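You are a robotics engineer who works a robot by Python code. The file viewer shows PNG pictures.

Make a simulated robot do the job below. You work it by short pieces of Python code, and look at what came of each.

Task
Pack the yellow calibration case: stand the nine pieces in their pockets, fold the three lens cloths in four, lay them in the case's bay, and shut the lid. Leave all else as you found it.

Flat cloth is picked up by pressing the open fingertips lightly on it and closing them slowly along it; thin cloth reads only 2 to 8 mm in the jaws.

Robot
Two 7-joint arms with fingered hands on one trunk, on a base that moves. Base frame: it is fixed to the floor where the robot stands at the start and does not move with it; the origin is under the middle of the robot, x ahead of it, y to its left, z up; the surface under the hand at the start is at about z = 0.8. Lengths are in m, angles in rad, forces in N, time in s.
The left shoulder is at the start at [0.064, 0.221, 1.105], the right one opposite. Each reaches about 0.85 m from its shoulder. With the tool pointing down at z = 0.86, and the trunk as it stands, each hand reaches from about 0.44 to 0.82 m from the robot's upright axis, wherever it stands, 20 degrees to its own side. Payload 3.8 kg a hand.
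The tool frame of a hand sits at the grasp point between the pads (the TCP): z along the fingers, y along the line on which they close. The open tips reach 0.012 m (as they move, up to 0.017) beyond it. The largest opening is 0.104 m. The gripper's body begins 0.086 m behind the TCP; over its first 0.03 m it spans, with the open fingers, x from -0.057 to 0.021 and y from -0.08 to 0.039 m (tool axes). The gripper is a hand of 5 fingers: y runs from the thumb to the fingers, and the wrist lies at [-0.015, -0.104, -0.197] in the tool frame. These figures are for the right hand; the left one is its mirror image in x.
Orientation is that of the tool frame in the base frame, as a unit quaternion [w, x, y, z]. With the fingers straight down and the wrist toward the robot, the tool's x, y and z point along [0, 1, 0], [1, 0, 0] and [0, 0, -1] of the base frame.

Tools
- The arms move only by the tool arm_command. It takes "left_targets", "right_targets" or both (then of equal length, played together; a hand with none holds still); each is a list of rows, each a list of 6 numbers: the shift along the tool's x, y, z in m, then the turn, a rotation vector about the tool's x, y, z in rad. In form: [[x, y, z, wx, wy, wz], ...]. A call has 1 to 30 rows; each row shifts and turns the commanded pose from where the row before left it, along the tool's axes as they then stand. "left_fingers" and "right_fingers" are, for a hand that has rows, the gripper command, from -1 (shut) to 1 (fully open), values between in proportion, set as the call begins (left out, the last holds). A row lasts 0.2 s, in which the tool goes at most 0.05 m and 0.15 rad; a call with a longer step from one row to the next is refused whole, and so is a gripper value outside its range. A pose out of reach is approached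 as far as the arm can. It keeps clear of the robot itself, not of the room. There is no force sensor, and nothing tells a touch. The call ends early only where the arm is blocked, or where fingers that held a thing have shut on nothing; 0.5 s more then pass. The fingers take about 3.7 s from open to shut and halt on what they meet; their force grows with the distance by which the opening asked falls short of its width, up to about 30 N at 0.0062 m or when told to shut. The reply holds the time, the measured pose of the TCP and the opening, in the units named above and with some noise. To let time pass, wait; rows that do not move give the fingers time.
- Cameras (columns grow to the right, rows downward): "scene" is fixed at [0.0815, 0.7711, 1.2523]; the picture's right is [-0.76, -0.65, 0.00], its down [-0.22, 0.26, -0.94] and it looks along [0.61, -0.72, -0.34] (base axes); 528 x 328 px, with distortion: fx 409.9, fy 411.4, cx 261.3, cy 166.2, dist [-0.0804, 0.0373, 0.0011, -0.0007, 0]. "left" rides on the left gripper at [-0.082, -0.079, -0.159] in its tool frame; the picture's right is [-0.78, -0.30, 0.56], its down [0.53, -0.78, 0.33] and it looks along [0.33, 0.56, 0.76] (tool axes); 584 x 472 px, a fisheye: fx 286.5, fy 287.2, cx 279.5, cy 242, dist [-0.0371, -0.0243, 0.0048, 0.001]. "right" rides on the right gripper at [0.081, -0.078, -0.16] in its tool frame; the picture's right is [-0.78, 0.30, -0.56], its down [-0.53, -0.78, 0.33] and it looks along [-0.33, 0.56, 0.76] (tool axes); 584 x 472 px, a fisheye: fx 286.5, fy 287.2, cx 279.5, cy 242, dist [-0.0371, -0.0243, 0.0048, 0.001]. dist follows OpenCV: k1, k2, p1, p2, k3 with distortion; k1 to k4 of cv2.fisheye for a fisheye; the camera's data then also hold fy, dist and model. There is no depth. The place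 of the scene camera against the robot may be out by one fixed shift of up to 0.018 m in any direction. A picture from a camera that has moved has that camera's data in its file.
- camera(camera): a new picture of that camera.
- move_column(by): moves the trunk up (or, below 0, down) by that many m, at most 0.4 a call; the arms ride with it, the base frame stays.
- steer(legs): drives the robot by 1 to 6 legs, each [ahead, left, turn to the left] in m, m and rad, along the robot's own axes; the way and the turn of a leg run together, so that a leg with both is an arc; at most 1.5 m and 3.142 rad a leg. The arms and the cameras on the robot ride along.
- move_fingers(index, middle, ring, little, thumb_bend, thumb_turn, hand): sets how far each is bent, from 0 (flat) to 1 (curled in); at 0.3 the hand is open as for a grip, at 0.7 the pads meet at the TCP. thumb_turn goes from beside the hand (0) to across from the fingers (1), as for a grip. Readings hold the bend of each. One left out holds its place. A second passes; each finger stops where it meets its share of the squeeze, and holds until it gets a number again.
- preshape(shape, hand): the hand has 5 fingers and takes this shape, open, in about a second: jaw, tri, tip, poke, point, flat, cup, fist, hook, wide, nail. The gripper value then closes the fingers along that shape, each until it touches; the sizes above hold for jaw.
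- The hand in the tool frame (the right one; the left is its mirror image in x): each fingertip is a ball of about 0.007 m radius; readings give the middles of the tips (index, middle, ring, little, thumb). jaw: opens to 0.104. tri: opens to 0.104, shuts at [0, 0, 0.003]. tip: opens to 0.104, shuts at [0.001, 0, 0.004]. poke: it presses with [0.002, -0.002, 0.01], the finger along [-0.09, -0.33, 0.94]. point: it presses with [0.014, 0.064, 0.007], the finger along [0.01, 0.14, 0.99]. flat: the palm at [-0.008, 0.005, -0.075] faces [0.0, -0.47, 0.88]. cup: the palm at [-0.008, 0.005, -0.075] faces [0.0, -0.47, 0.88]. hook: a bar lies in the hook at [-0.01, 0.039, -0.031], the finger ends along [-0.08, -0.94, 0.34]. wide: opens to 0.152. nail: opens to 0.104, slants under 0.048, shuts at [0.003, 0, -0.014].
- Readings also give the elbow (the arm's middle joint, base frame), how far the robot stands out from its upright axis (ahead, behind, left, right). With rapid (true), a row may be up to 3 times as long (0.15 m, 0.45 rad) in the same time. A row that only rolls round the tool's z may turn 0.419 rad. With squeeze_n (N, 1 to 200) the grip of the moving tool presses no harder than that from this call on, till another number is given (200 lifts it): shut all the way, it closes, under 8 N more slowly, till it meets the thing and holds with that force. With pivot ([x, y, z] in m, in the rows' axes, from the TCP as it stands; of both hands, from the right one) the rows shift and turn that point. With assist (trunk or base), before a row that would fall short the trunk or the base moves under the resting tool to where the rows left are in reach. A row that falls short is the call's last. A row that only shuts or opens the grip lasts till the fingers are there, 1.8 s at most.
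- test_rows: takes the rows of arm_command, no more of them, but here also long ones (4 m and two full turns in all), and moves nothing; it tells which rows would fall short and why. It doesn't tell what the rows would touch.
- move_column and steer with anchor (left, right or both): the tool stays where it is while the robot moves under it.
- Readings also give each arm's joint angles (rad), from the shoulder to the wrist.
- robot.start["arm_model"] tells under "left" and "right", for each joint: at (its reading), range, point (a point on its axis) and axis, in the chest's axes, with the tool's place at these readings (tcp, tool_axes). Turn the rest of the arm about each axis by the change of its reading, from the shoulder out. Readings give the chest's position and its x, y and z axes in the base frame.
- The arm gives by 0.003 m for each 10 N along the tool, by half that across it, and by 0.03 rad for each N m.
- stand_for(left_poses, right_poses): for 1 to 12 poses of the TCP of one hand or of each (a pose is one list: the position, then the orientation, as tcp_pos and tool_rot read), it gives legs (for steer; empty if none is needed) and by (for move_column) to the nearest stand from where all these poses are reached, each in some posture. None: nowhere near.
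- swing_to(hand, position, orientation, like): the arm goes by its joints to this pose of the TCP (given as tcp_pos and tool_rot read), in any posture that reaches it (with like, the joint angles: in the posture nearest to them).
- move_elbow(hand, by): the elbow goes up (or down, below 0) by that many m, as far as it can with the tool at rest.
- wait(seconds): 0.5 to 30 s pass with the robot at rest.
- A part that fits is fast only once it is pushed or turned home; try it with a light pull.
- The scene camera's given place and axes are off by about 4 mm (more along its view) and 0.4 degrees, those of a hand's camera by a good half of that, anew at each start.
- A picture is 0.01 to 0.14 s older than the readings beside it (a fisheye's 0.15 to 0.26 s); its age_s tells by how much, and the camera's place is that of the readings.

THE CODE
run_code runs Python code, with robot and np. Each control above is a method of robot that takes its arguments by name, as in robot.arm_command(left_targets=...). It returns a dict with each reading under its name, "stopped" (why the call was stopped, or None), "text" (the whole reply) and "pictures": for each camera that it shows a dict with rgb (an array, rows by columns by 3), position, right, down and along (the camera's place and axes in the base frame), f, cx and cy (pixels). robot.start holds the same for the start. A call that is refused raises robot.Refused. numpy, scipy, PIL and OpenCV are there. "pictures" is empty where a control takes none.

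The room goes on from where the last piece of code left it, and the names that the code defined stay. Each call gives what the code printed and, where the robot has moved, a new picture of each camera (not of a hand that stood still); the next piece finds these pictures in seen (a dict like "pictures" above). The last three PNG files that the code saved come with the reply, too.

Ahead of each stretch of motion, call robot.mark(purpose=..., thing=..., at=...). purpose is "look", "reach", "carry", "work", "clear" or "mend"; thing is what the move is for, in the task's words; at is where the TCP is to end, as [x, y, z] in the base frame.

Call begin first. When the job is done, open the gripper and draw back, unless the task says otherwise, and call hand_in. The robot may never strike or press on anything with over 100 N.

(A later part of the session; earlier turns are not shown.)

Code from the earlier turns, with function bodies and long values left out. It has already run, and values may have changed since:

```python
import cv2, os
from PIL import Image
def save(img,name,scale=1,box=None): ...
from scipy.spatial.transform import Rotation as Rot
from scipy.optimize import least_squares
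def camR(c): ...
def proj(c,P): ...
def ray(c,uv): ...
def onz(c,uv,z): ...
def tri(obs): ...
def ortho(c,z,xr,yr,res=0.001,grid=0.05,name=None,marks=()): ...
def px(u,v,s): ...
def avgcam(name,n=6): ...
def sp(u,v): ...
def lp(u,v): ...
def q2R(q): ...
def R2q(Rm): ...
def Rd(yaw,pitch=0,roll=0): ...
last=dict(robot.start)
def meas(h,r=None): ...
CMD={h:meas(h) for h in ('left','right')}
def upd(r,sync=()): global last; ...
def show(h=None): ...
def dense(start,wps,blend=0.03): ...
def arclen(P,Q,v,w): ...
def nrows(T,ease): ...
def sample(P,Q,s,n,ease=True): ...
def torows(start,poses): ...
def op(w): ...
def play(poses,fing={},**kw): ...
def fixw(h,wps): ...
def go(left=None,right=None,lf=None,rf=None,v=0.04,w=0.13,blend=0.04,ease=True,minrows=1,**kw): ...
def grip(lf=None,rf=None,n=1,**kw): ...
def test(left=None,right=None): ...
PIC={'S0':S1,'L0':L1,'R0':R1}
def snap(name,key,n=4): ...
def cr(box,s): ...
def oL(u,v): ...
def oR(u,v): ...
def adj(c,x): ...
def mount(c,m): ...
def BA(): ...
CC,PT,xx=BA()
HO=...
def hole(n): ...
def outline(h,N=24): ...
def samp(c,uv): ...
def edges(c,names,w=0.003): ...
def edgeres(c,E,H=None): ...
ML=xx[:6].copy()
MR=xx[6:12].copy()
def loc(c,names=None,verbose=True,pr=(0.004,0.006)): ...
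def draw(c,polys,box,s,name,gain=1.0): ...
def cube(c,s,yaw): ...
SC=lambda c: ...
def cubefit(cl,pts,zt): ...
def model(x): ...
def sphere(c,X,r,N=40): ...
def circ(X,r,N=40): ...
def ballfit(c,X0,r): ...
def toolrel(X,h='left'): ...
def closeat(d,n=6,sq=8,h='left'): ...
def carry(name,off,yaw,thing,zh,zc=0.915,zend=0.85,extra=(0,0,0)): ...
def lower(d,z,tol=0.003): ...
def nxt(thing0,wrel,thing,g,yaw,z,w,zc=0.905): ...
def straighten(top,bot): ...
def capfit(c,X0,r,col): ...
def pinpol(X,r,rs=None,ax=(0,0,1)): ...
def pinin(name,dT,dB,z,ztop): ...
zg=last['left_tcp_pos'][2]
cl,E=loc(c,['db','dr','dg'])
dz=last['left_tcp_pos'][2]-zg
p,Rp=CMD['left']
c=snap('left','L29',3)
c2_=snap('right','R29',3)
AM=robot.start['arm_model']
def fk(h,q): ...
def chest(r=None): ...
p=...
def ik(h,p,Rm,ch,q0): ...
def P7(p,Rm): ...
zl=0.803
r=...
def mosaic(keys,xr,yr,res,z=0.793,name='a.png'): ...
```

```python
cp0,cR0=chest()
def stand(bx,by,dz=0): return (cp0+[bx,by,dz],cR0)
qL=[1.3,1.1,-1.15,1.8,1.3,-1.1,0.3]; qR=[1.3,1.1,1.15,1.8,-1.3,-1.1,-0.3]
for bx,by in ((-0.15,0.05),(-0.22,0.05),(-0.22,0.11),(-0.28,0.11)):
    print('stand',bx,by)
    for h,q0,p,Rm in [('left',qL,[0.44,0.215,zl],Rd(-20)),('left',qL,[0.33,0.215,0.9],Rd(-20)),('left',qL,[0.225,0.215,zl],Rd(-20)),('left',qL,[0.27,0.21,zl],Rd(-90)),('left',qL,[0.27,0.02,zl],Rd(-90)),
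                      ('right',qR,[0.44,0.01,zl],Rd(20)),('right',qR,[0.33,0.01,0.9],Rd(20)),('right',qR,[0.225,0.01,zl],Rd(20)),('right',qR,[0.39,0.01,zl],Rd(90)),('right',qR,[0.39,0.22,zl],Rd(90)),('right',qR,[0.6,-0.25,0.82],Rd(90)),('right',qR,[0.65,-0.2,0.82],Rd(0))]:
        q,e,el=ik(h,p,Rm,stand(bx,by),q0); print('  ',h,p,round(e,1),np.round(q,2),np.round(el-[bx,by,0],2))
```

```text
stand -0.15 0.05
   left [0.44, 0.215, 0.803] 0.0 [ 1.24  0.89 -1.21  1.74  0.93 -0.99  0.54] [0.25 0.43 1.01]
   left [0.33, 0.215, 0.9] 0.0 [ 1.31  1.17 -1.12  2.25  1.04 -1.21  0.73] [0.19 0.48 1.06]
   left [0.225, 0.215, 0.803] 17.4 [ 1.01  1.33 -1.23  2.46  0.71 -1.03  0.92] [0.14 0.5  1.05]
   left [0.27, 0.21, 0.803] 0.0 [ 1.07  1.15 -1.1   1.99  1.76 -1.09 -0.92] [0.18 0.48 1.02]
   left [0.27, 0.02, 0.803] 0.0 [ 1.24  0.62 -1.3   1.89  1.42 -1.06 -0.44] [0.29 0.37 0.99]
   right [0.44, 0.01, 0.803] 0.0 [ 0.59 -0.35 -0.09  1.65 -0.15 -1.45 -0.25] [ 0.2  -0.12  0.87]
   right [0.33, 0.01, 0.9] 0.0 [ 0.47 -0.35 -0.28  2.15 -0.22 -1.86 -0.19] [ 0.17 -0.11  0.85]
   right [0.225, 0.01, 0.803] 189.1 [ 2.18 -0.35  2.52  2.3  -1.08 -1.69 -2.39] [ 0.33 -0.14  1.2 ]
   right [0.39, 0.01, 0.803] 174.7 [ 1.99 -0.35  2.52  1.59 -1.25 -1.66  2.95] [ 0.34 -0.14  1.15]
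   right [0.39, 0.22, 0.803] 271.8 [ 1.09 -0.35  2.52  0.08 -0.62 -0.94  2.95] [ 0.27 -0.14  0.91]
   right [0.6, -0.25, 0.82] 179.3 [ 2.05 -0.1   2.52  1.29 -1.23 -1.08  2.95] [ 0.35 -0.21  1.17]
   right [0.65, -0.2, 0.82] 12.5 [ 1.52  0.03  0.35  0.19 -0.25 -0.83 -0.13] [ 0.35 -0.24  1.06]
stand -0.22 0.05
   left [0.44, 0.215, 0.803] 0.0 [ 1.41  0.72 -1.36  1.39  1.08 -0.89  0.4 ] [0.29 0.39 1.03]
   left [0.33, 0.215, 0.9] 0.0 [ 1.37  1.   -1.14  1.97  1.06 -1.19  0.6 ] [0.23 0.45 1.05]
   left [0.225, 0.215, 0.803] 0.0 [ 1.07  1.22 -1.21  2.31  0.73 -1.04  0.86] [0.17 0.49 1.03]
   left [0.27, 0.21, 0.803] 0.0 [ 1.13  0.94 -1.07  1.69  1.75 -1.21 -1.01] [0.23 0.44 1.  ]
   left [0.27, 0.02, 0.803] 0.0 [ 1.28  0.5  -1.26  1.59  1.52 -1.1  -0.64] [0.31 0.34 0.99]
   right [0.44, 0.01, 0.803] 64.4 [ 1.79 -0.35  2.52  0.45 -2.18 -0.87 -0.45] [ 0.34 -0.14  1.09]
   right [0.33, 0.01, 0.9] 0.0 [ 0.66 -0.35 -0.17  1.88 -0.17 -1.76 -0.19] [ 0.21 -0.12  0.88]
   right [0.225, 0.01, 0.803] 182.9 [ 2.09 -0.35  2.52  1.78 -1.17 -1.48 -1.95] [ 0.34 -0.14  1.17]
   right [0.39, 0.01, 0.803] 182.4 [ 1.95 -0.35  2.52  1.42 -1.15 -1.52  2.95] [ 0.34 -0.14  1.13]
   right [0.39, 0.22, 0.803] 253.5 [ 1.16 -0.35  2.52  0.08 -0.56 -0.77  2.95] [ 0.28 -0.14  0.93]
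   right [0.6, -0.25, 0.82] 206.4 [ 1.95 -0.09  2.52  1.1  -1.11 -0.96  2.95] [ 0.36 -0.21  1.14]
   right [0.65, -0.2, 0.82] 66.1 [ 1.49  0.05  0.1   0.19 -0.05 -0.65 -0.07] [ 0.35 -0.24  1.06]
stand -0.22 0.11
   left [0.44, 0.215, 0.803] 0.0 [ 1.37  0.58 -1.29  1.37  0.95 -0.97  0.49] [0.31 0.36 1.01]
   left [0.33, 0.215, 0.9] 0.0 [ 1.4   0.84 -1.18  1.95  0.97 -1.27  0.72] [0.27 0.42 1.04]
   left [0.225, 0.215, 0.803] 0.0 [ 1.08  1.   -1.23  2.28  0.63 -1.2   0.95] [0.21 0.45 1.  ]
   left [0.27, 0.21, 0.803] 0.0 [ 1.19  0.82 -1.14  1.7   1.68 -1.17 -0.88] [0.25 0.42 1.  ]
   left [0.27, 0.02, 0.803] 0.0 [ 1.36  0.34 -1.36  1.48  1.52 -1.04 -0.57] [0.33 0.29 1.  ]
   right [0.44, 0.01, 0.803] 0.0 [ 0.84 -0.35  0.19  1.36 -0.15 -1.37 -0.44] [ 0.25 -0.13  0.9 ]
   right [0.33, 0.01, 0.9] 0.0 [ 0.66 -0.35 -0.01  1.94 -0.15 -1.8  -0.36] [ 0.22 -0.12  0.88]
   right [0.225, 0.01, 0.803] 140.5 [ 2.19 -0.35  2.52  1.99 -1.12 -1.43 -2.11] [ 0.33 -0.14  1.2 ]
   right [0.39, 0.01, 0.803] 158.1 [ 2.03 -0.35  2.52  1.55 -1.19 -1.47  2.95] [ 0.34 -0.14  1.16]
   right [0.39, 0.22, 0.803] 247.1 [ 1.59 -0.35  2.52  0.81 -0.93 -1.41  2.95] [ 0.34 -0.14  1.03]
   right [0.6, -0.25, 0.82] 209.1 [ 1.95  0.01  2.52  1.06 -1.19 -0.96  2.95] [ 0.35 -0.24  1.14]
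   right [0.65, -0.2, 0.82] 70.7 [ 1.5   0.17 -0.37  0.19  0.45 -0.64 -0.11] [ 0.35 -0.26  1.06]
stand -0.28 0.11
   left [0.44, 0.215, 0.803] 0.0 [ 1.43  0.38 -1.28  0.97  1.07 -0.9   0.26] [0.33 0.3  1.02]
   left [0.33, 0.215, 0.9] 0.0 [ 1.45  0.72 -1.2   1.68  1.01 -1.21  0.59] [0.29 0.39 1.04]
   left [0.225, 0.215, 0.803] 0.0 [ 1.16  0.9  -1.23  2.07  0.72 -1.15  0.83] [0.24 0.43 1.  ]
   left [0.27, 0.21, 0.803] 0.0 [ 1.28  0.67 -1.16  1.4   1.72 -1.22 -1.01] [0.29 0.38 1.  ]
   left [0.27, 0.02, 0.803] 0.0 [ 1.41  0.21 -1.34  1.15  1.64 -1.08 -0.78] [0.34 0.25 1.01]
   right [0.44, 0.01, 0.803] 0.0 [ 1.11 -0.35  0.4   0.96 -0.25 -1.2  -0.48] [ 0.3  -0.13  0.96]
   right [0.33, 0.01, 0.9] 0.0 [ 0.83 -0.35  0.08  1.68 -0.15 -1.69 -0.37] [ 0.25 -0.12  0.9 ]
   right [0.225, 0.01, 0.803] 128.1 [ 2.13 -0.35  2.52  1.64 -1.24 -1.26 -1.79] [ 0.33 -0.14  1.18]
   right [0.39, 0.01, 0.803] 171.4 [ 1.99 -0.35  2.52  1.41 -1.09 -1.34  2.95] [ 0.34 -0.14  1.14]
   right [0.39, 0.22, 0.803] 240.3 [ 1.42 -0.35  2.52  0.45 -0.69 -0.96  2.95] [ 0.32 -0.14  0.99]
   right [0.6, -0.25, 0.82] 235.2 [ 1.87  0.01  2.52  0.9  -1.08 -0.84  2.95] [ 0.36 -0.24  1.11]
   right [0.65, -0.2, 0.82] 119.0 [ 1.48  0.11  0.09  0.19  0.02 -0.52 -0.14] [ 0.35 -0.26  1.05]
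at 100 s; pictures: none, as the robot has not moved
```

```python
qR=list(qL)
for bx,by in ((-0.17,0.05),(-0.2,0.11)):
    print('stand',bx,by)
    for h,q0,p,Rm in [('left',qL,[0.44,0.215,zl],Rd(-20)),('left',qL,[0.225,0.215,zl],Rd(-20)),('left',qL,[0.225,0.215,zl],Rd(-20,25)),
                      ('right',qR,[0.44,0.01,zl],Rd(20)),('right',qR,[0.33,0.01,0.9],Rd(20)),('right',qR,[0.225,0.01,zl],Rd(20)),('right',qR,[0.39,0.01,zl],Rd(90)),('right',qR,[0.39,0.22,zl],Rd(90)),('right',qR,[0.27,0.01,zl],Rd(90)),('right',qR,[0.27,0.22,zl],Rd(90)),('right',qR,[0.6,-0.25,0.82],Rd(90)),('right',qR,[0.65,-0.2,0.82],Rd(0)),('right',qR,[0.55,-0.2,0.82],Rd(0))]:
        q,e,el=ik(h,p,Rm,stand(bx,by),q0); print('  ',h,p,round(e,1),np.round(q,2),np.round(el-[bx,by,0],2))
```

```text
stand -0.17 0.05
   left [0.44, 0.215, 0.803] 0.0 [ 1.27  0.84 -1.22  1.65  0.96 -0.98  0.5 ] [0.26 0.42 1.01]
   left [0.225, 0.215, 0.803] 3.0 [ 1.02  1.32 -1.24  2.46  0.66 -1.04  0.95] [0.14 0.5  1.05]
   left [0.225, 0.215, 0.803] 22.4 [ 0.47  1.47 -1.06  2.46 -0.43 -0.64  1.62] [0.09 0.51 1.06]
   right [0.44, 0.01, 0.803] 0.0 [ 1.69  0.54 -1.78  1.56  1.   -0.87  0.93] [ 0.33 -0.35  1.08]
   right [0.33, 0.01, 0.9] 0.0 [ 1.42  0.72 -1.25  2.07  0.87 -1.39  0.94] [ 0.29 -0.39  1.04]
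   right [0.225, 0.01, 0.803] 0.0 [ 1.06  0.8  -1.31  2.36  0.47 -1.42  1.11] [ 0.24 -0.41  0.97]
   right [0.39, 0.01, 0.803] 0.0 [ 1.34  0.52 -1.23  1.31  1.7  -1.17 -0.94] [ 0.31 -0.34  1.01]
   right [0.39, 0.22, 0.803] 0.0 [ 1.39 -0.12 -1.2   0.78  1.49 -1.12 -0.85] [ 0.33 -0.16  1.01]
   right [0.27, 0.01, 0.803] 0.0 [ 1.19  0.79 -1.21  1.89  1.54 -1.09 -0.64] [ 0.26 -0.41  0.99]
   right [0.27, 0.22, 0.803] 0.0 [ 1.43  0.17 -1.49  1.49  1.44 -0.94 -0.33] [ 0.34 -0.24  1.01]
   right [0.6, -0.25, 0.82] 84.8 [ 1.62  0.34 -1.5   0.19  2.14 -1.26 -1.82] [ 0.35 -0.29  1.07]
   right [0.65, -0.2, 0.82] 27.4 [ 1.56  0.15 -1.1   0.19  1.07 -0.73  0.04] [ 0.35 -0.24  1.06]
   right [0.55, -0.2, 0.82] 0.0 [ 1.42  0.63 -1.24  1.09  0.97 -0.97  0.51] [ 0.3  -0.37  1.03]
stand -0.2 0.11
   left [0.44, 0.215, 0.803] 0.0 [ 1.41  0.64 -1.38  1.48  0.96 -0.95  0.58] [0.3  0.37 1.02]
   left [0.225, 0.215, 0.803] 0.0 [ 1.05  1.03 -1.23  2.35  0.6  -1.22  0.98] [0.2  0.46 1.  ]
   left [0.225, 0.215, 0.803] 0.6 [ 0.66  1.17 -1.17  2.46 -0.19 -0.93  1.31] [0.14 0.48 0.99]
   right [0.44, 0.01, 0.803] 0.0 [ 1.37  0.62 -1.33  1.47  0.93 -0.98  0.57] [ 0.3  -0.37  1.02]
   right [0.33, 0.01, 0.9] 0.0 [ 1.38  0.86 -1.18  2.02  0.95 -1.29  0.77] [ 0.26 -0.42  1.04]
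   right [0.225, 0.01, 0.803] 0.0 [ 1.06  1.01 -1.24  2.34  0.59 -1.23  0.99] [ 0.21 -0.45  1.  ]
   right [0.39, 0.01, 0.803] 0.0 [ 1.34  0.54 -1.17  1.16  1.75 -1.26 -1.12] [ 0.31 -0.35  1.01]
   right [0.39, 0.22, 0.803] 0.0 [ 1.44  0.   -1.27  0.78  1.65 -1.13 -0.96] [ 0.34 -0.19  1.02]
   right [0.27, 0.01, 0.803] 0.0 [ 1.17  0.87 -1.15  1.79  1.67 -1.14 -0.84] [ 0.24 -0.43  1.  ]
   right [0.27, 0.22, 0.803] 0.0 [ 1.38  0.32 -1.4   1.52  1.49 -1.01 -0.48] [ 0.33 -0.29  1.  ]
   right [0.6, -0.25, 0.82] 115.4 [ 1.61  0.4  -1.37  0.19  2.01 -1.2  -1.88] [ 0.34 -0.31  1.07]
   right [0.65, -0.2, 0.82] 55.2 [ 1.57  0.24 -1.27  0.19  1.29 -0.62 -0.04] [ 0.35 -0.26  1.06]
   right [0.55, -0.2, 0.82] 0.0 [ 1.47  0.56 -1.22  0.76  1.13 -0.89  0.22] [ 0.32 -0.35  1.04]
at 100 s; pictures: none, as the robot has not moved
```

```python
def steer(legs,**kw):
    b0=np.array(last['robot x, y, heading']); r=upd(robot.steer(legs=legs,**kw),sync=('left','right')); print(r['stopped'],r['robot x, y, heading']); return r
robot.mark(purpose='reach',thing='white lens cloth',at=[0.425,0.215,0.805])
r=upd(robot.preshape(shape='jaw',hand='left'))
r=steer([[-0.19,0.11,0]])
show()
t=test(left=[([0.42,0.215,0.87],Rd(-15)),[0.425,0.215,0.803],[0.33,0.215,0.89],[0.25,0.215,0.812]],right=[([0.425,0.013,0.87],Rd(15)),[0.43,0.013,0.803],[0.33,0.013,0.89],[0.25,0.013,0.812]]); print(t['text'])
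```

```text
None [-0.1863, 0.1156, -0.007]
left p [0.2999 0.1123 0.9298] yaw -65.2 z [-0.0009  0.0039 -1.    ] w 0.1014 err mm [0. 0. 0.] rot [0. 0. 0.] q [1.51, 0.674, -1.225, 1.881, 1.422, -1.164, 0.023] elb [0.1151, 0.4939, 1.055]
right p [ 0.2345 -0.139   1.1007] yaw 0.2 z [ 0.0042 -0.0014 -1.    ] w 0.1037 err mm [0. 0. 0.] rot [0. 0. 0.] q [0.276, 1.988, 0.464, 2.246, 1.77, -1.248, 0.845] elb [-0.1111, -0.371, 1.2379]
t 103.4 stopped None chest [-0.1656, 0.1127, 1.1129] base [-0.1863, 0.1156, -0.007]
right hand would fall short: row 2 (row 2: joint 1, 2 at its end (1 is at the shoulder); short by 0.008 m and 0.0 rad; another posture of the arm reaches the last pose; with assist the robot looks for a place from which the rows are in reach)
left fingertips at the last pose, as now bent (base frame): [[0.305, 0.194, 0.809], [0.31, 0.21, 0.808], [0.314, 0.225, 0.812], [0.316, 0.242, 0.831], [0.192, 0.23, 0.81]]
right fingertips at the last pose, as now bent (base frame): [[0.304, 0.034, 0.809], [0.31, 0.017, 0.808], [0.314, 0.001, 0.812], [0.316, -0.014, 0.831], [0.193, -0.003, 0.81]]
at 103 s; pictures: scene, right, left
```

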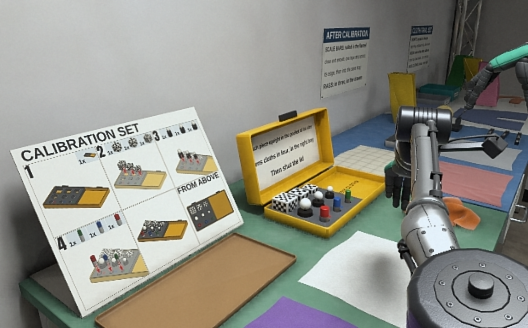

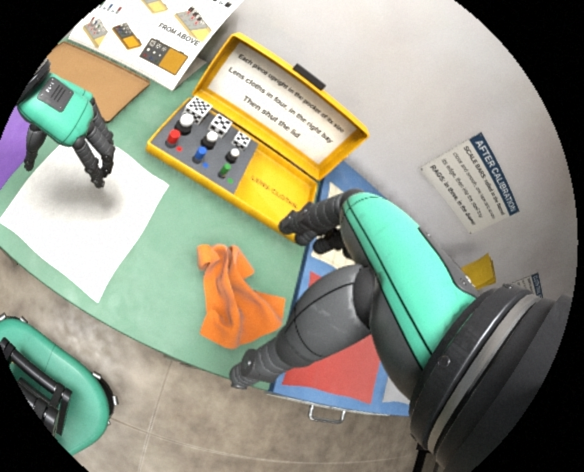

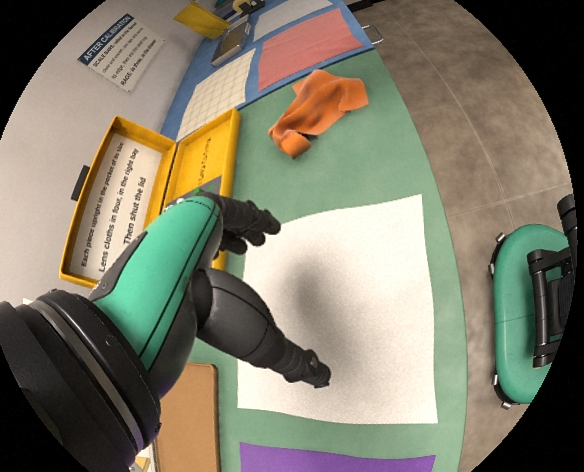

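```python
L30=snap('left','L30',2); R30=snap('right','R30',2)
ZT=0.793
def cam(k): 
    c=PIC[k]; return mount(c,ML if k[0]=='L' else MR) if k[0]!='S' else SC(c)
def side(keys,xr,yr,res,z=None,name='a.png',vert=False,marks=()):
    ims=[ortho(cam(k),z or ZT,xr,yr,res,marks=marks) for k in keys]
    Image.fromarray((np.vstack if vert else np.hstack)(ims)).save(name)
side(['L30','R30'],(0.15,0.56),(-0.35,0.40),0.0006,vert=True,marks=[PT['wFR'],PT['wFL'],PT['pFR']])
ch=chest(); q1,e,el=ik('right',[0.40,0.0,0.90],Rd(15),ch,[1.4,0.7,-1.25,1.7,0.95,-1.15,0.65]); print(q1,e,el)
q0=np.array(last['right_joint angles'])
for t in np.linspace(0,1,8):
    p,Rm,pts=fk('right',q0+(q1-q0)*t); print(ch[0]+ch[1]@p,(ch[1]@Rm)[:,2],ch[0]+ch[1]@pts[3])
```

```text
[ 1.4465  0.7651 -1.2148  1.7882  0.9571 -1.2543  0.7334] 0.00010789168498976528 [ 0.0947 -0.2911  1.045 ]
[ 0.2342 -0.1391  1.1011] [ 0.0035 -0.002  -1.    ] [-0.1123 -0.3699  1.2382]
[ 0.2599 -0.1901  1.0887] [ 0.0456  0.116  -0.9922] [-0.1187 -0.3902  1.1873]
[ 0.2848 -0.2169  1.0572] [ 0.0595  0.2138 -0.9751] [-0.1082 -0.3998  1.1357]
[ 0.3124 -0.2136  1.0159] [ 0.044   0.2808 -0.9588] [-0.0821 -0.398   1.0898]
[ 0.3413 -0.1811  0.9747] [ 0.0073  0.3031 -0.953 ] [-0.0434 -0.3852  1.055 ]
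[ 0.3672 -0.1267  0.9406] [-0.0315  0.2668 -0.9632] [ 0.0028 -0.3621  1.0352]
[ 0.3867 -0.0622  0.9158] [-0.044   0.1643 -0.9854] [ 0.0508 -0.3301  1.032 ]
[0.4 0.  0.9] [ 0. -0. -1.] [ 0.0947 -0.2911  1.045 ]
at 103 s; pictures: a.png
```

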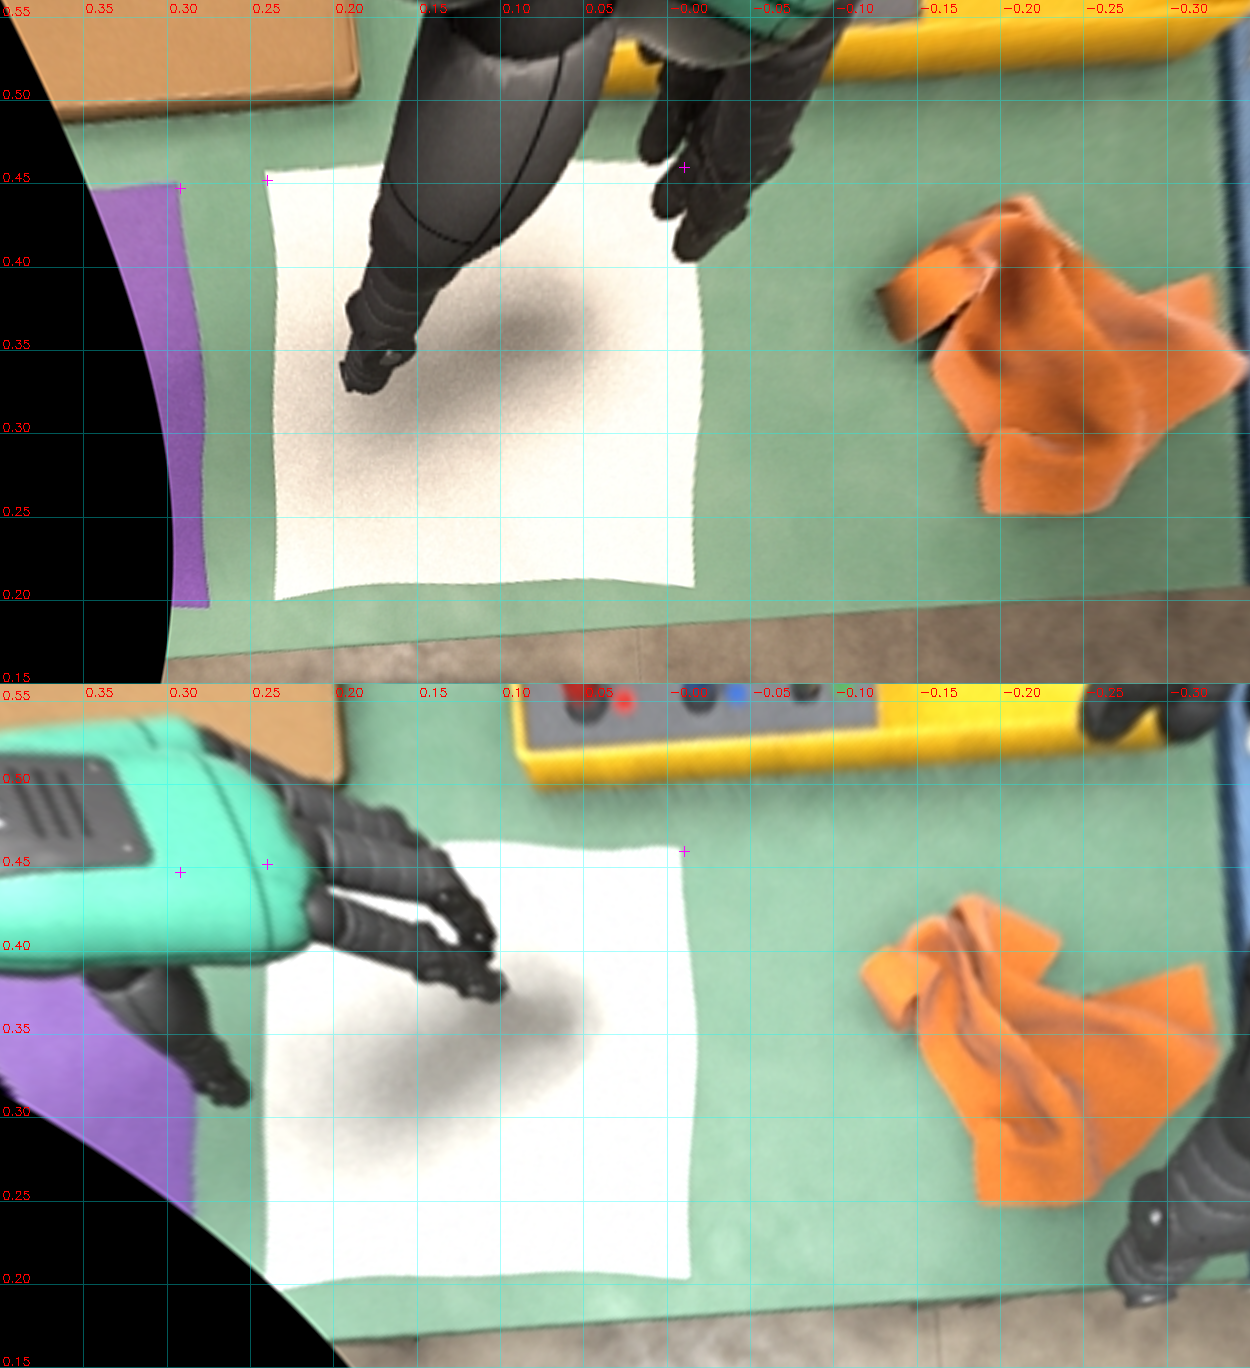

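```python
RL,RR=Rd(-15),Rd(15)
gL=np.array([0.456-0.034,0.241-0.023]); gR=np.array([0.462-0.034,-0.009+0.023])
robot.mark(purpose='reach',thing='white lens cloth',at=[float(gL[0]),float(gL[1]),0.803])
r=go(left=[([gL[0]-0.01,gL[1],0.88],RL)],lf=op(0.034))
r=upd(robot.swing_to(hand='right',position=[float(gR[0]-0.015),float(gR[1]-0.01),0.89],orientation=R2q(RR),like=[float(x) for x in q1]),sync=('right',))
show()
r=go(left=[([gL[0],gL[1],0.85],RL),[gL[0],gL[1],0.812]],right=[([gR[0],gR[1],0.85],RR),[gR[0],gR[1],0.812]],rf=op(0.034),v=0.012)
show(); print(r['left_fingertips'],r['right_fingertips'])
snap('left','L31',2); snap('right','R31',2);
save(PIC['L31']['rgb'],'a.png',5,(200,190,400,390)); save(PIC['R31']['rgb'],'b.png',5,(180,190,380,390))
```

```text
left p [0.413  0.2172 0.8796] yaw -15.3 z [ 0.0004  0.0028 -1.    ] w 0.0335 err mm [ 1.  -0.8 -0.4] rot [ 0.003 -0.    -0.005] q [1.463, 0.735, -1.279, 1.731, 0.941, -1.197, 0.742] elb [0.1029, 0.508, 1.044]
right p [0.4141 0.0035 0.8894] yaw 15.0 z [ 0.0012  0.0016 -1.    ] w 0.1038 err mm [0. 0. 0.] rot [0. 0. 0.] q [1.395, 0.716, -1.166, 1.73, 0.915, -1.257, 0.696] elb [0.1011, -0.2801, 1.0309]
t 108.8 stopped None chest [-0.1643, 0.112, 1.1126] base [-0.186, 0.1154, -0.007]
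left p [0.4225 0.2178 0.8118] yaw -15.3 z [ 0.0008  0.0056 -1.    ] w 0.0337 err mm [ 0.5 -0.2 -0.2] rot [ 0.006 -0.001 -0.005] q [1.367, 0.7, -1.339, 1.637, 0.846, -1.061, 0.749] elb [0.101, 0.4988, 1.0198]
right p [0.4278 0.0149 0.8171] yaw 15.0 z [ 0.0056  0.0007 -1.    ] w 0.0355 err mm [-0.2  0.9  5.1] rot [ 0.001 -0.006 -0.001] q [1.286, 0.646, -1.216, 1.611, 0.798, -1.117, 0.703] elb [0.1011, -0.2631, 1.0022]
t 110.8 stopped None chest [-0.1659, 0.1122, 1.1138] base [-0.186, 0.1154, -0.007]
[[-0.0061, 0.024, 0.0037], [0.0112, 0.0245, 0.004], [0.0266, 0.025, 0.0004], [0.0424, 0.026, -0.0117], [0.0002, -0.0259, 0.003]] [[0.006, 0.0222, 0.0038], [-0.0109, 0.0226, 0.0041], [-0.0272, 0.0242, 0.0003], [-0.0431, 0.0266, -0.0108], [0.0003, -0.0255, 0.0017]]
at 111 s; pictures: scene, right, left, a.png, b.png
```

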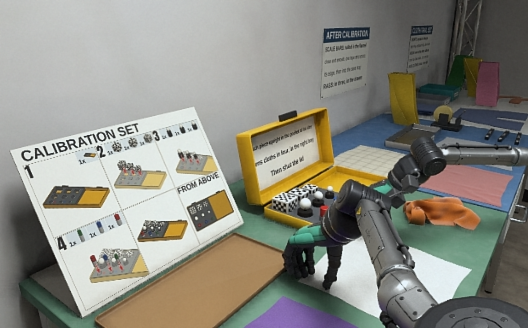

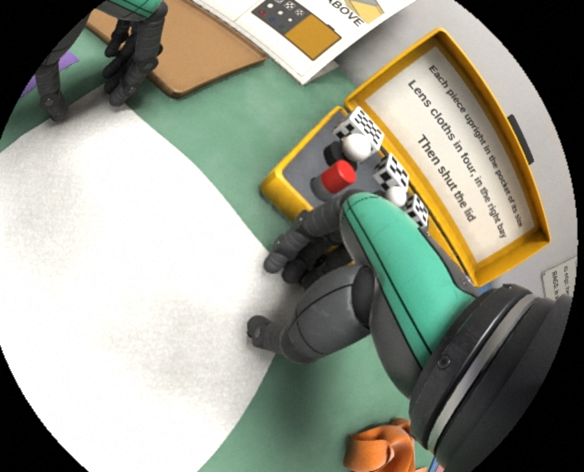

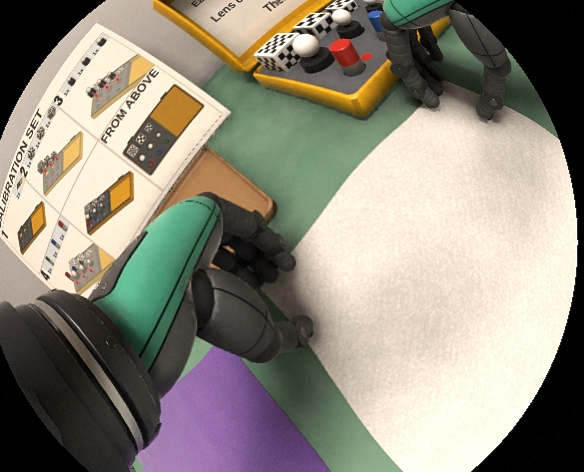

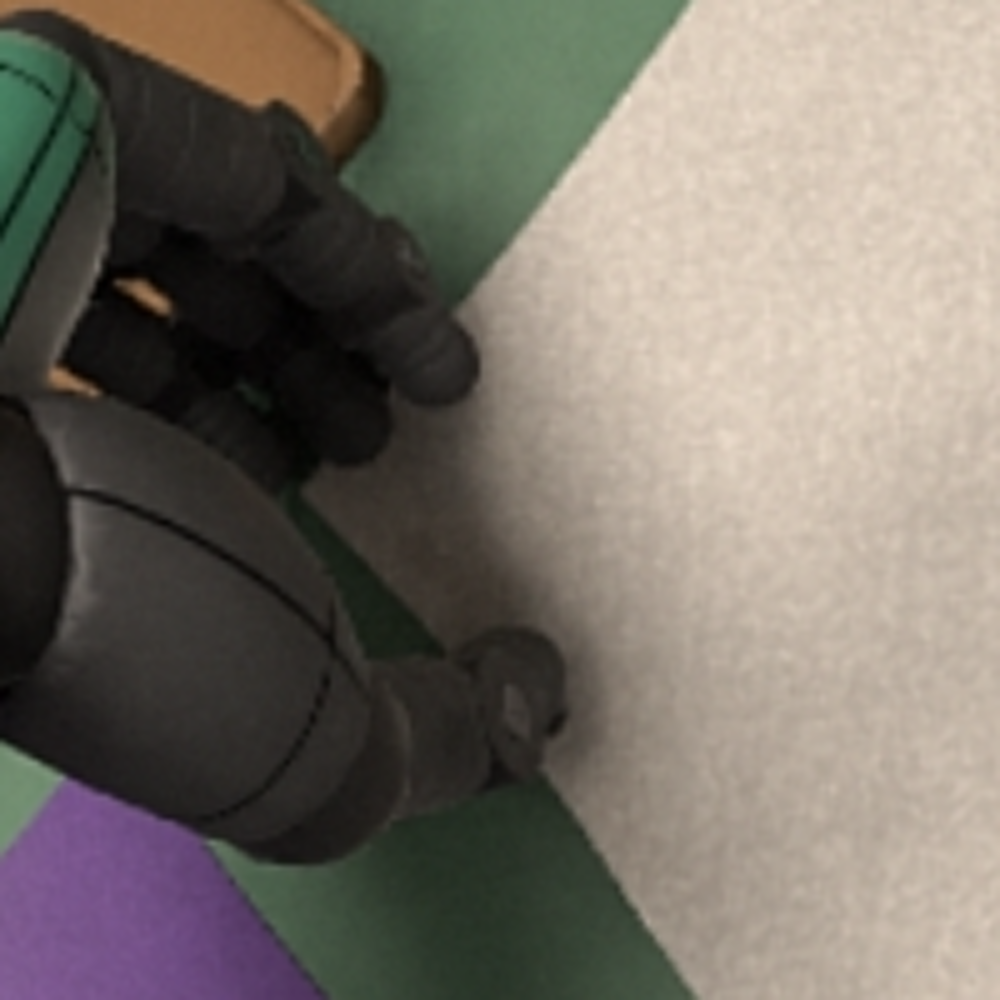

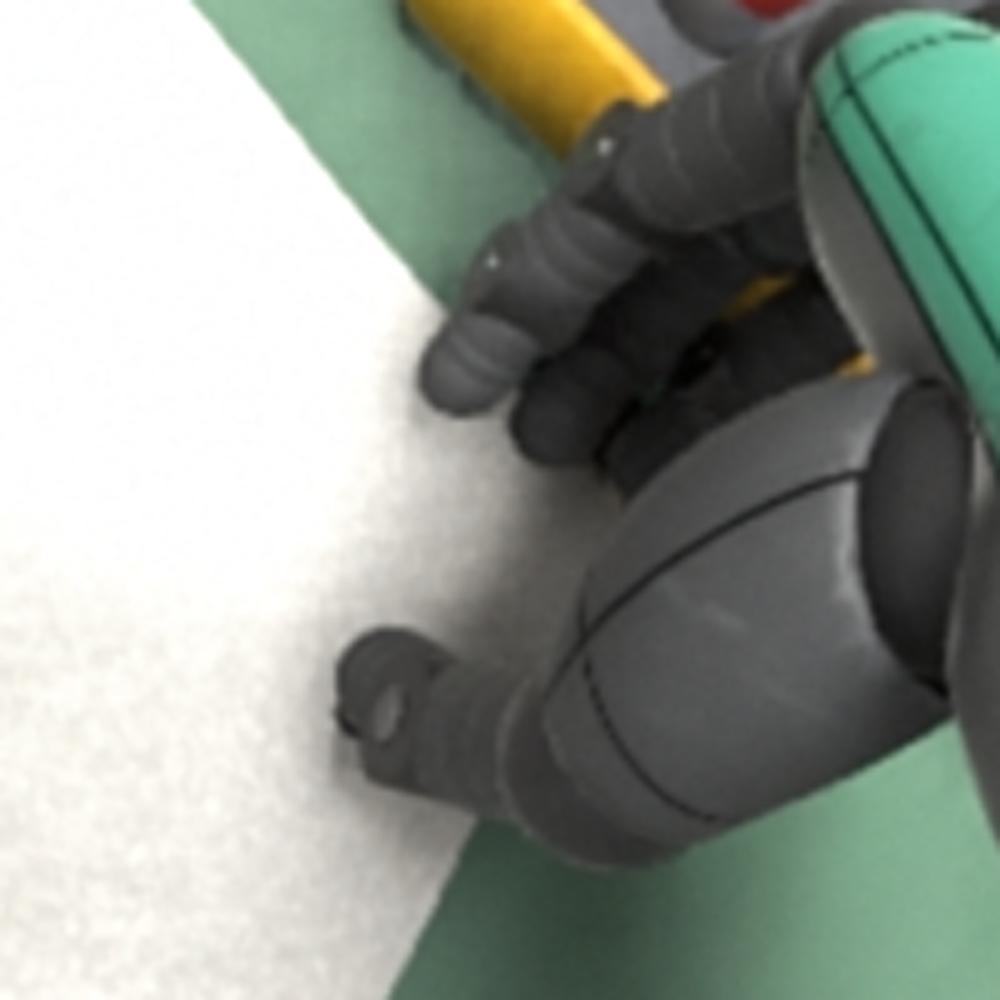

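```python
r=robot.camera(camera='scene'); print({k:r[k] for k in r if 'tcp_pos' in k or 'finger' in k or 'width' in k})
S31=snap('scene','S31',3)
def tips(h):
    p,Rm=meas(h); return p+np.array(last[h+'_fingertips'])@Rm.T
cL,cR_,cS=cam('L31'),cam('R31'),cam('S31')
def tp(c,h): return [(sphere(c,t,0.007),(255,0,0)) for t in tips(h)]
draw(cL,tp(cL,'right'),(390,30,530,140),8,'a.png',1.3)
draw(cR_,tp(cR_,'left'),(25,30,175,140),8,'b.png',1.3)
draw(cS,tp(cS,'left'),(270,230,370,300),12,'c.png',1.3)
print(tips('left'),tips('right'))
```

```text
{}
[[0.444  0.2056 0.808 ]
 [0.4491 0.2222 0.8078]
 [0.4536 0.2369 0.8115]
 [0.4587 0.2518 0.8237]
 [0.3976 0.2248 0.8088]] [[ 0.4477  0.0264  0.8134]
 [ 0.4525  0.0102  0.8131]
 [ 0.4582 -0.0051  0.817 ]
 [ 0.4646 -0.0199  0.8281]
 [ 0.4031  0.0086  0.8153]]
at 111 s; pictures: a.png, b.png, c.png
```

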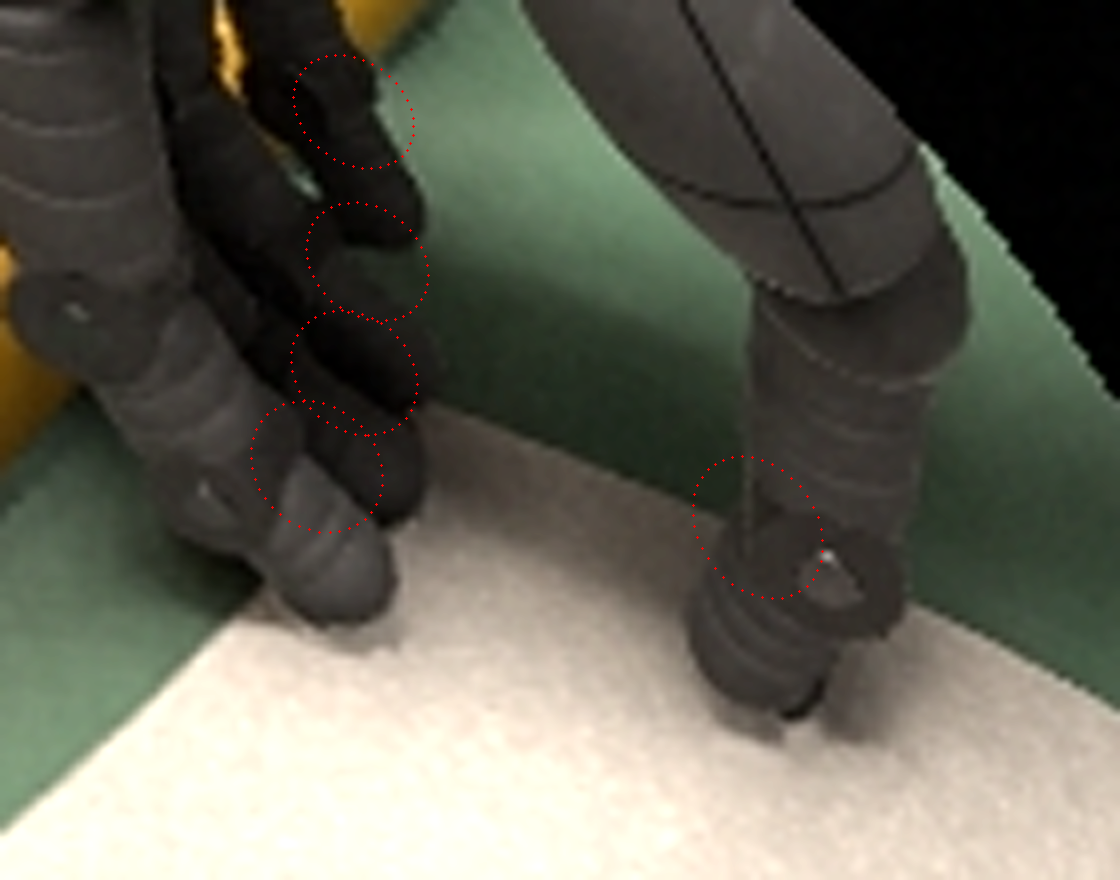

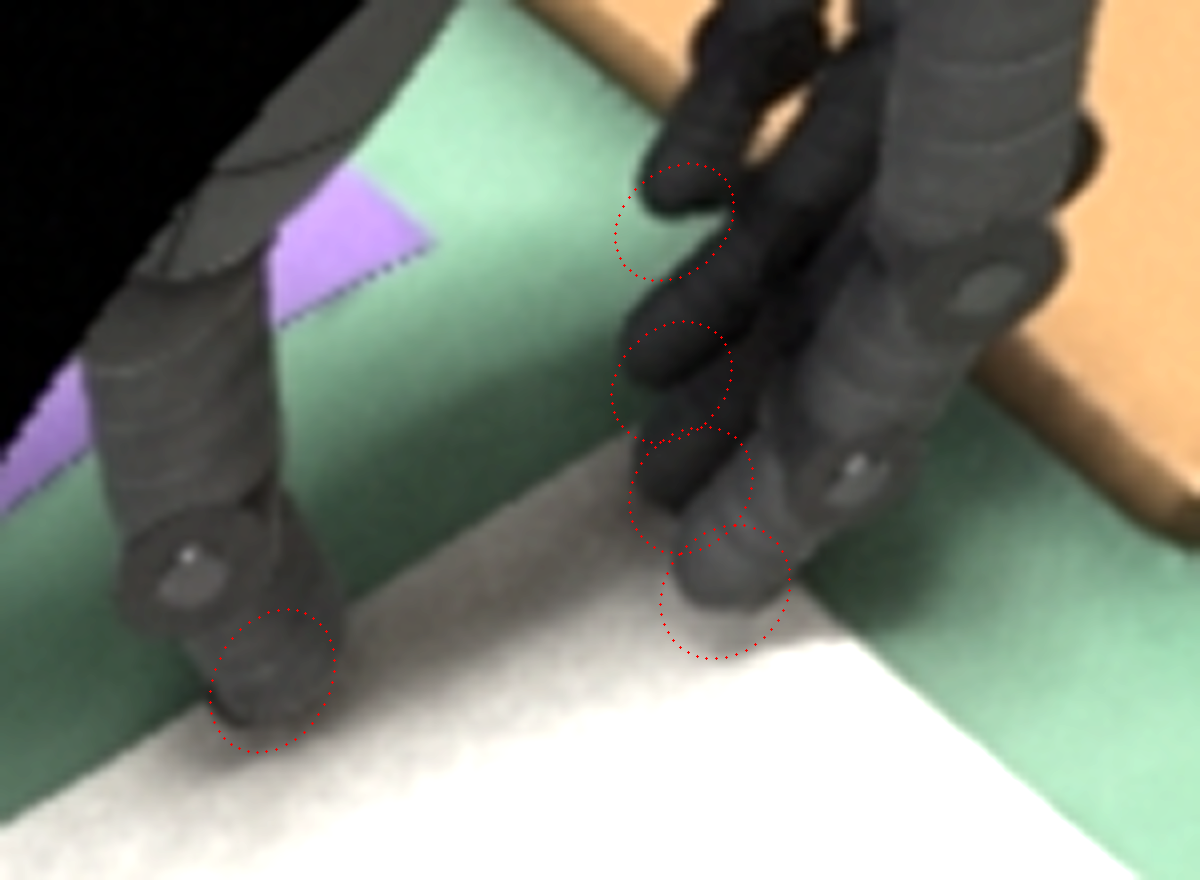

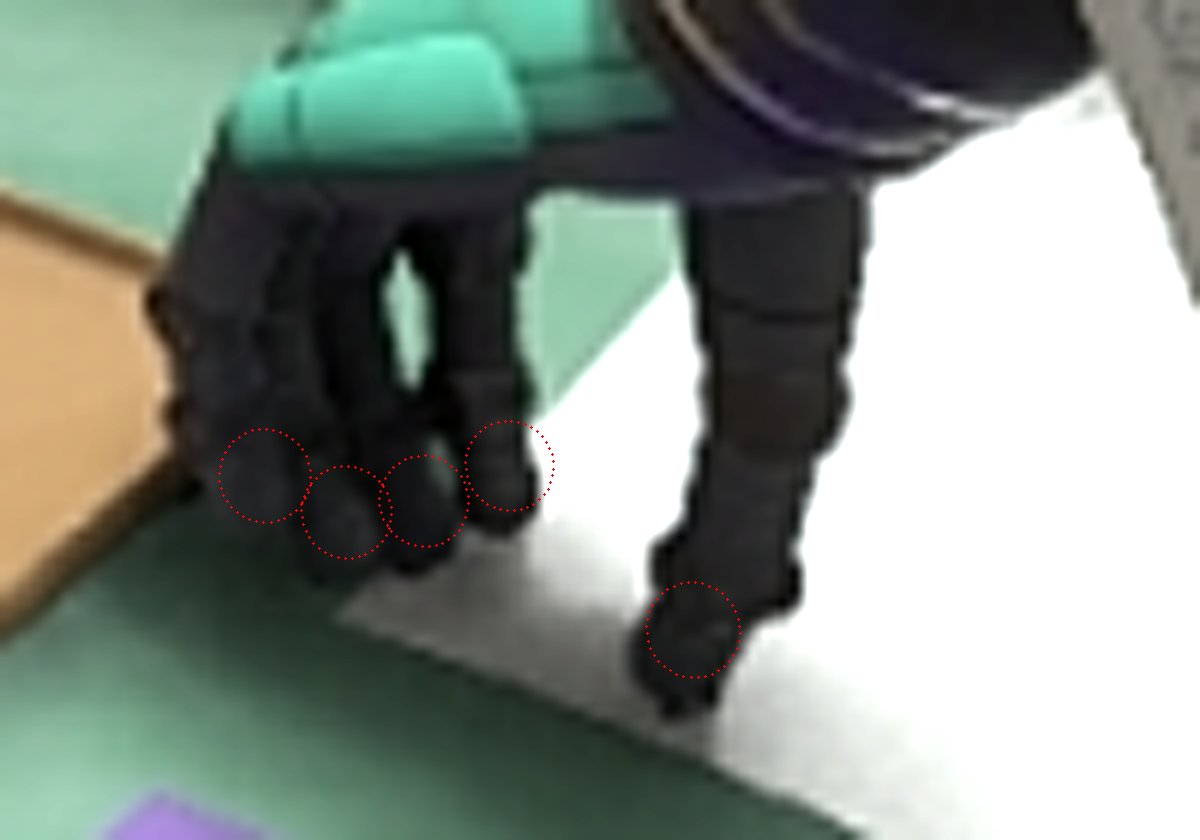

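```python
r=go(left=[([gL[0],gL[1],0.8075],Rd(-15,-1.5))],right=[([gR[0],gR[1],0.8145],Rd(15,-1.5))],minrows=2)
show(); print(r['left_fingertips'],r['right_fingertips'],r['left_bend'],r['right_bend'])
snap('left','L32',2); snap('right','R32',2);
save(PIC['L32']['rgb'],'a.png',8,(390,30,530,140)); save(PIC['R32']['rgb'],'b.png',8,(25,30,175,140))
```

```text
left p [0.4227 0.2172 0.8103] yaw -15.0 z [-0.0208  0.0042 -0.9998] w 0.0338 err mm [ 0.7 -0.8  2.8] rot [-0.003 -0.004  0.001] q [1.37, 0.686, -1.337, 1.613, 0.867, -1.075, 0.74] elb [0.103, 0.495, 1.02]
right p [0.4273 0.0146 0.8184] yaw 15.1 z [-0.0177 -0.0066 -0.9998] w 0.0324 err mm [-0.7  0.6  3.9] rot [ 0.    -0.008  0.002] q [1.299, 0.634, -1.215, 1.59, 0.826, -1.14, 0.682] elb [0.104, -0.2601, 1.0039]
t 111.6 stopped None chest [-0.1662, 0.112, 1.1138] base [-0.186, 0.1154, -0.007]
[[-0.0061, 0.024, 0.0037], [0.0112, 0.0245, 0.004], [0.0266, 0.025, 0.0004], [0.0424, 0.026, -0.0117], [0.0002, -0.0259, 0.003]] [[0.0073, 0.0234, 0.004], [-0.0113, 0.0252, 0.004], [-0.0272, 0.0242, 0.0003], [-0.0431, 0.0266, -0.0108], [0.0002, -0.0258, 0.0027]] [0.57, 0.57, 0.57, 0.57, 0.57, 1.0] [0.57, 0.56, 0.57, 0.57, 0.58, 1.0]
at 112 s; pictures: scene, right, a.png, b.png
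```

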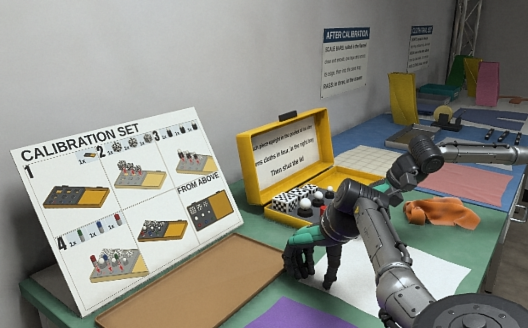

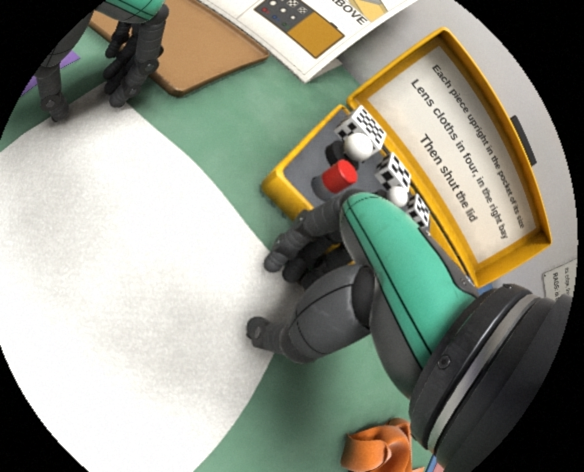

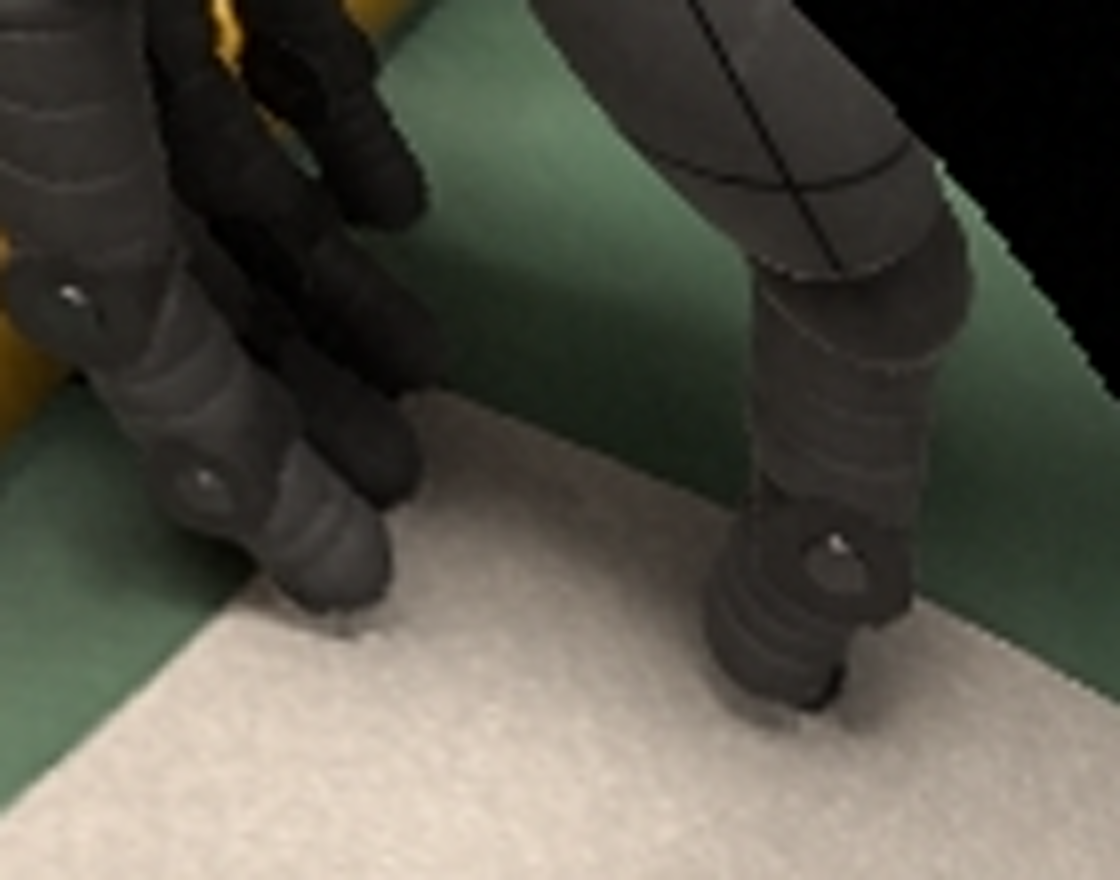

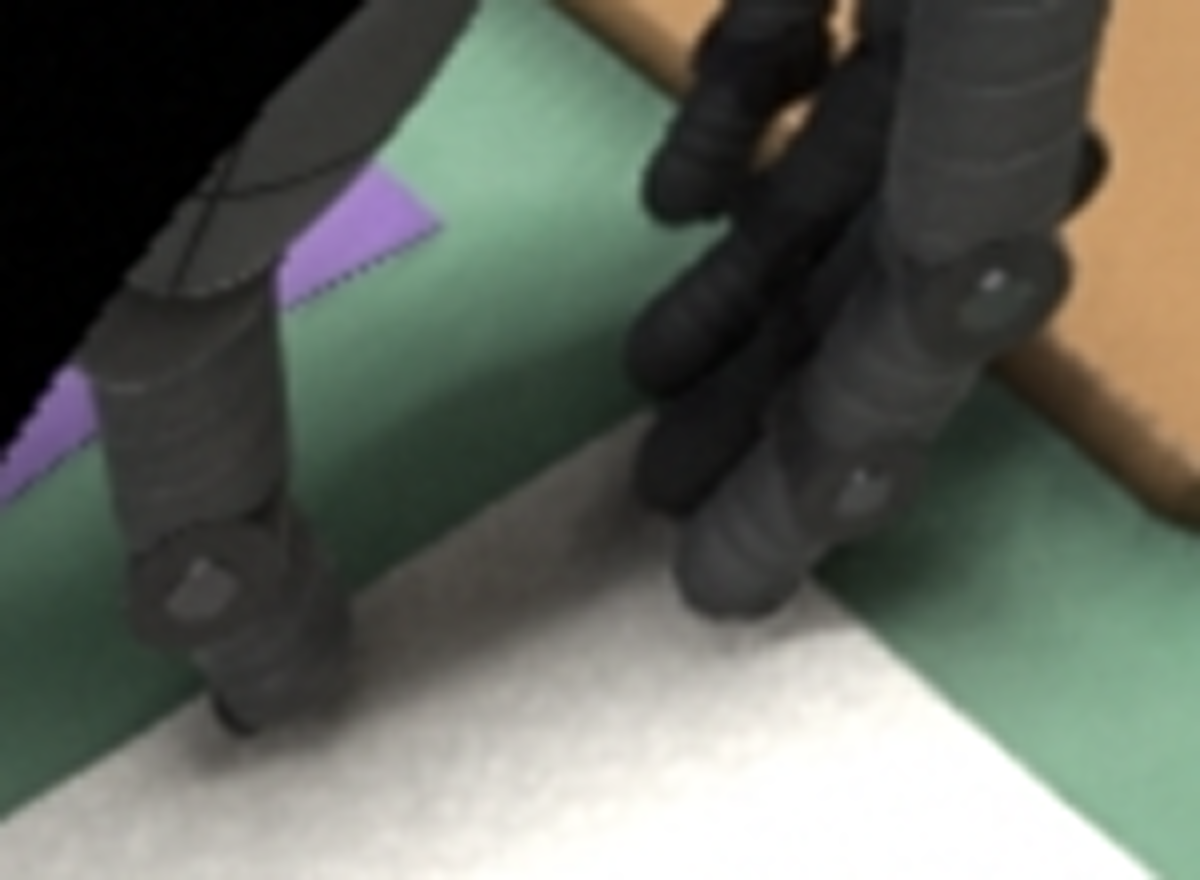

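```python
robot.mark(purpose='work',thing='white lens cloth',at=[0.25,0.218,0.82])
r=grip(lf=-1,rf=-1,squeeze_n=7)
show(); print(r['left_fingertips'],r['right_fingertips'],r['left_bend'],r['right_bend'])
def look(tag,n=2,boxL=(200,190,400,390),boxR=(160,190,360,390),cross=True):
    snap('left','L'+tag,n); snap('right','R'+tag,n)
    f=lambda im,b,s: cv2.resize(im[b[1]:b[3],b[0]:b[2]],None,fx=s,fy=s,interpolation=cv2.INTER_CUBIC)
    Image.fromarray(np.hstack([f(PIC['L'+tag]['rgb'],boxL,3.5),f(PIC['R'+tag]['rgb'],boxR,3.5)])).save('a.png')
    if cross: Image.fromarray(np.hstack([f(PIC['R'+tag]['rgb'],(0,0,200,200),3.5),f(PIC['L'+tag]['rgb'],(370,0,570,200),3.5)])).save('b.png')
look('33')
```

```text
left p [0.4231 0.2155 0.8106] yaw -15.0 z [-0.0224  0.0029 -0.9997] w 0.0 err mm [ 1.1 -2.5  3.1] rot [-0.004 -0.003  0.001] q [1.372, 0.682, -1.335, 1.613, 0.871, -1.077, 0.738] elb [0.1038, 0.4948, 1.0202]
right p [0.4271 0.0158 0.8178] yaw 15.2 z [-0.0265 -0.005  -0.9996] w 0.0 err mm [-0.9  1.8  3.3] rot [0.002 0.001 0.004] q [1.3, 0.63, -1.215, 1.587, 0.833, -1.143, 0.679] elb [0.1051, -0.2589, 1.0042]
t 114.1 stopped None chest [-0.1657, 0.112, 1.1137] base [-0.186, 0.1154, -0.007]
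[[-0.0067, -0.0002, 0.0028], [0.0122, 0.002, 0.0035], [0.0265, 0.0005, 0.0012], [0.0433, 0.0017, -0.0124], [0.0019, -0.0056, 0.0037]] [[0.0072, 0.0008, 0.0042], [-0.0103, 0.001, 0.0038], [-0.0275, 0.0002, 0.0011], [-0.0436, 0.0018, -0.0123], [-0.0008, -0.0048, 0.0046]] [0.7, 0.71, 0.72, 0.72, 0.7, 1.0] [0.7, 0.71, 0.72, 0.72, 0.7, 1.0]
at 114 s; pictures: scene, right, left, a.png, b.png
```

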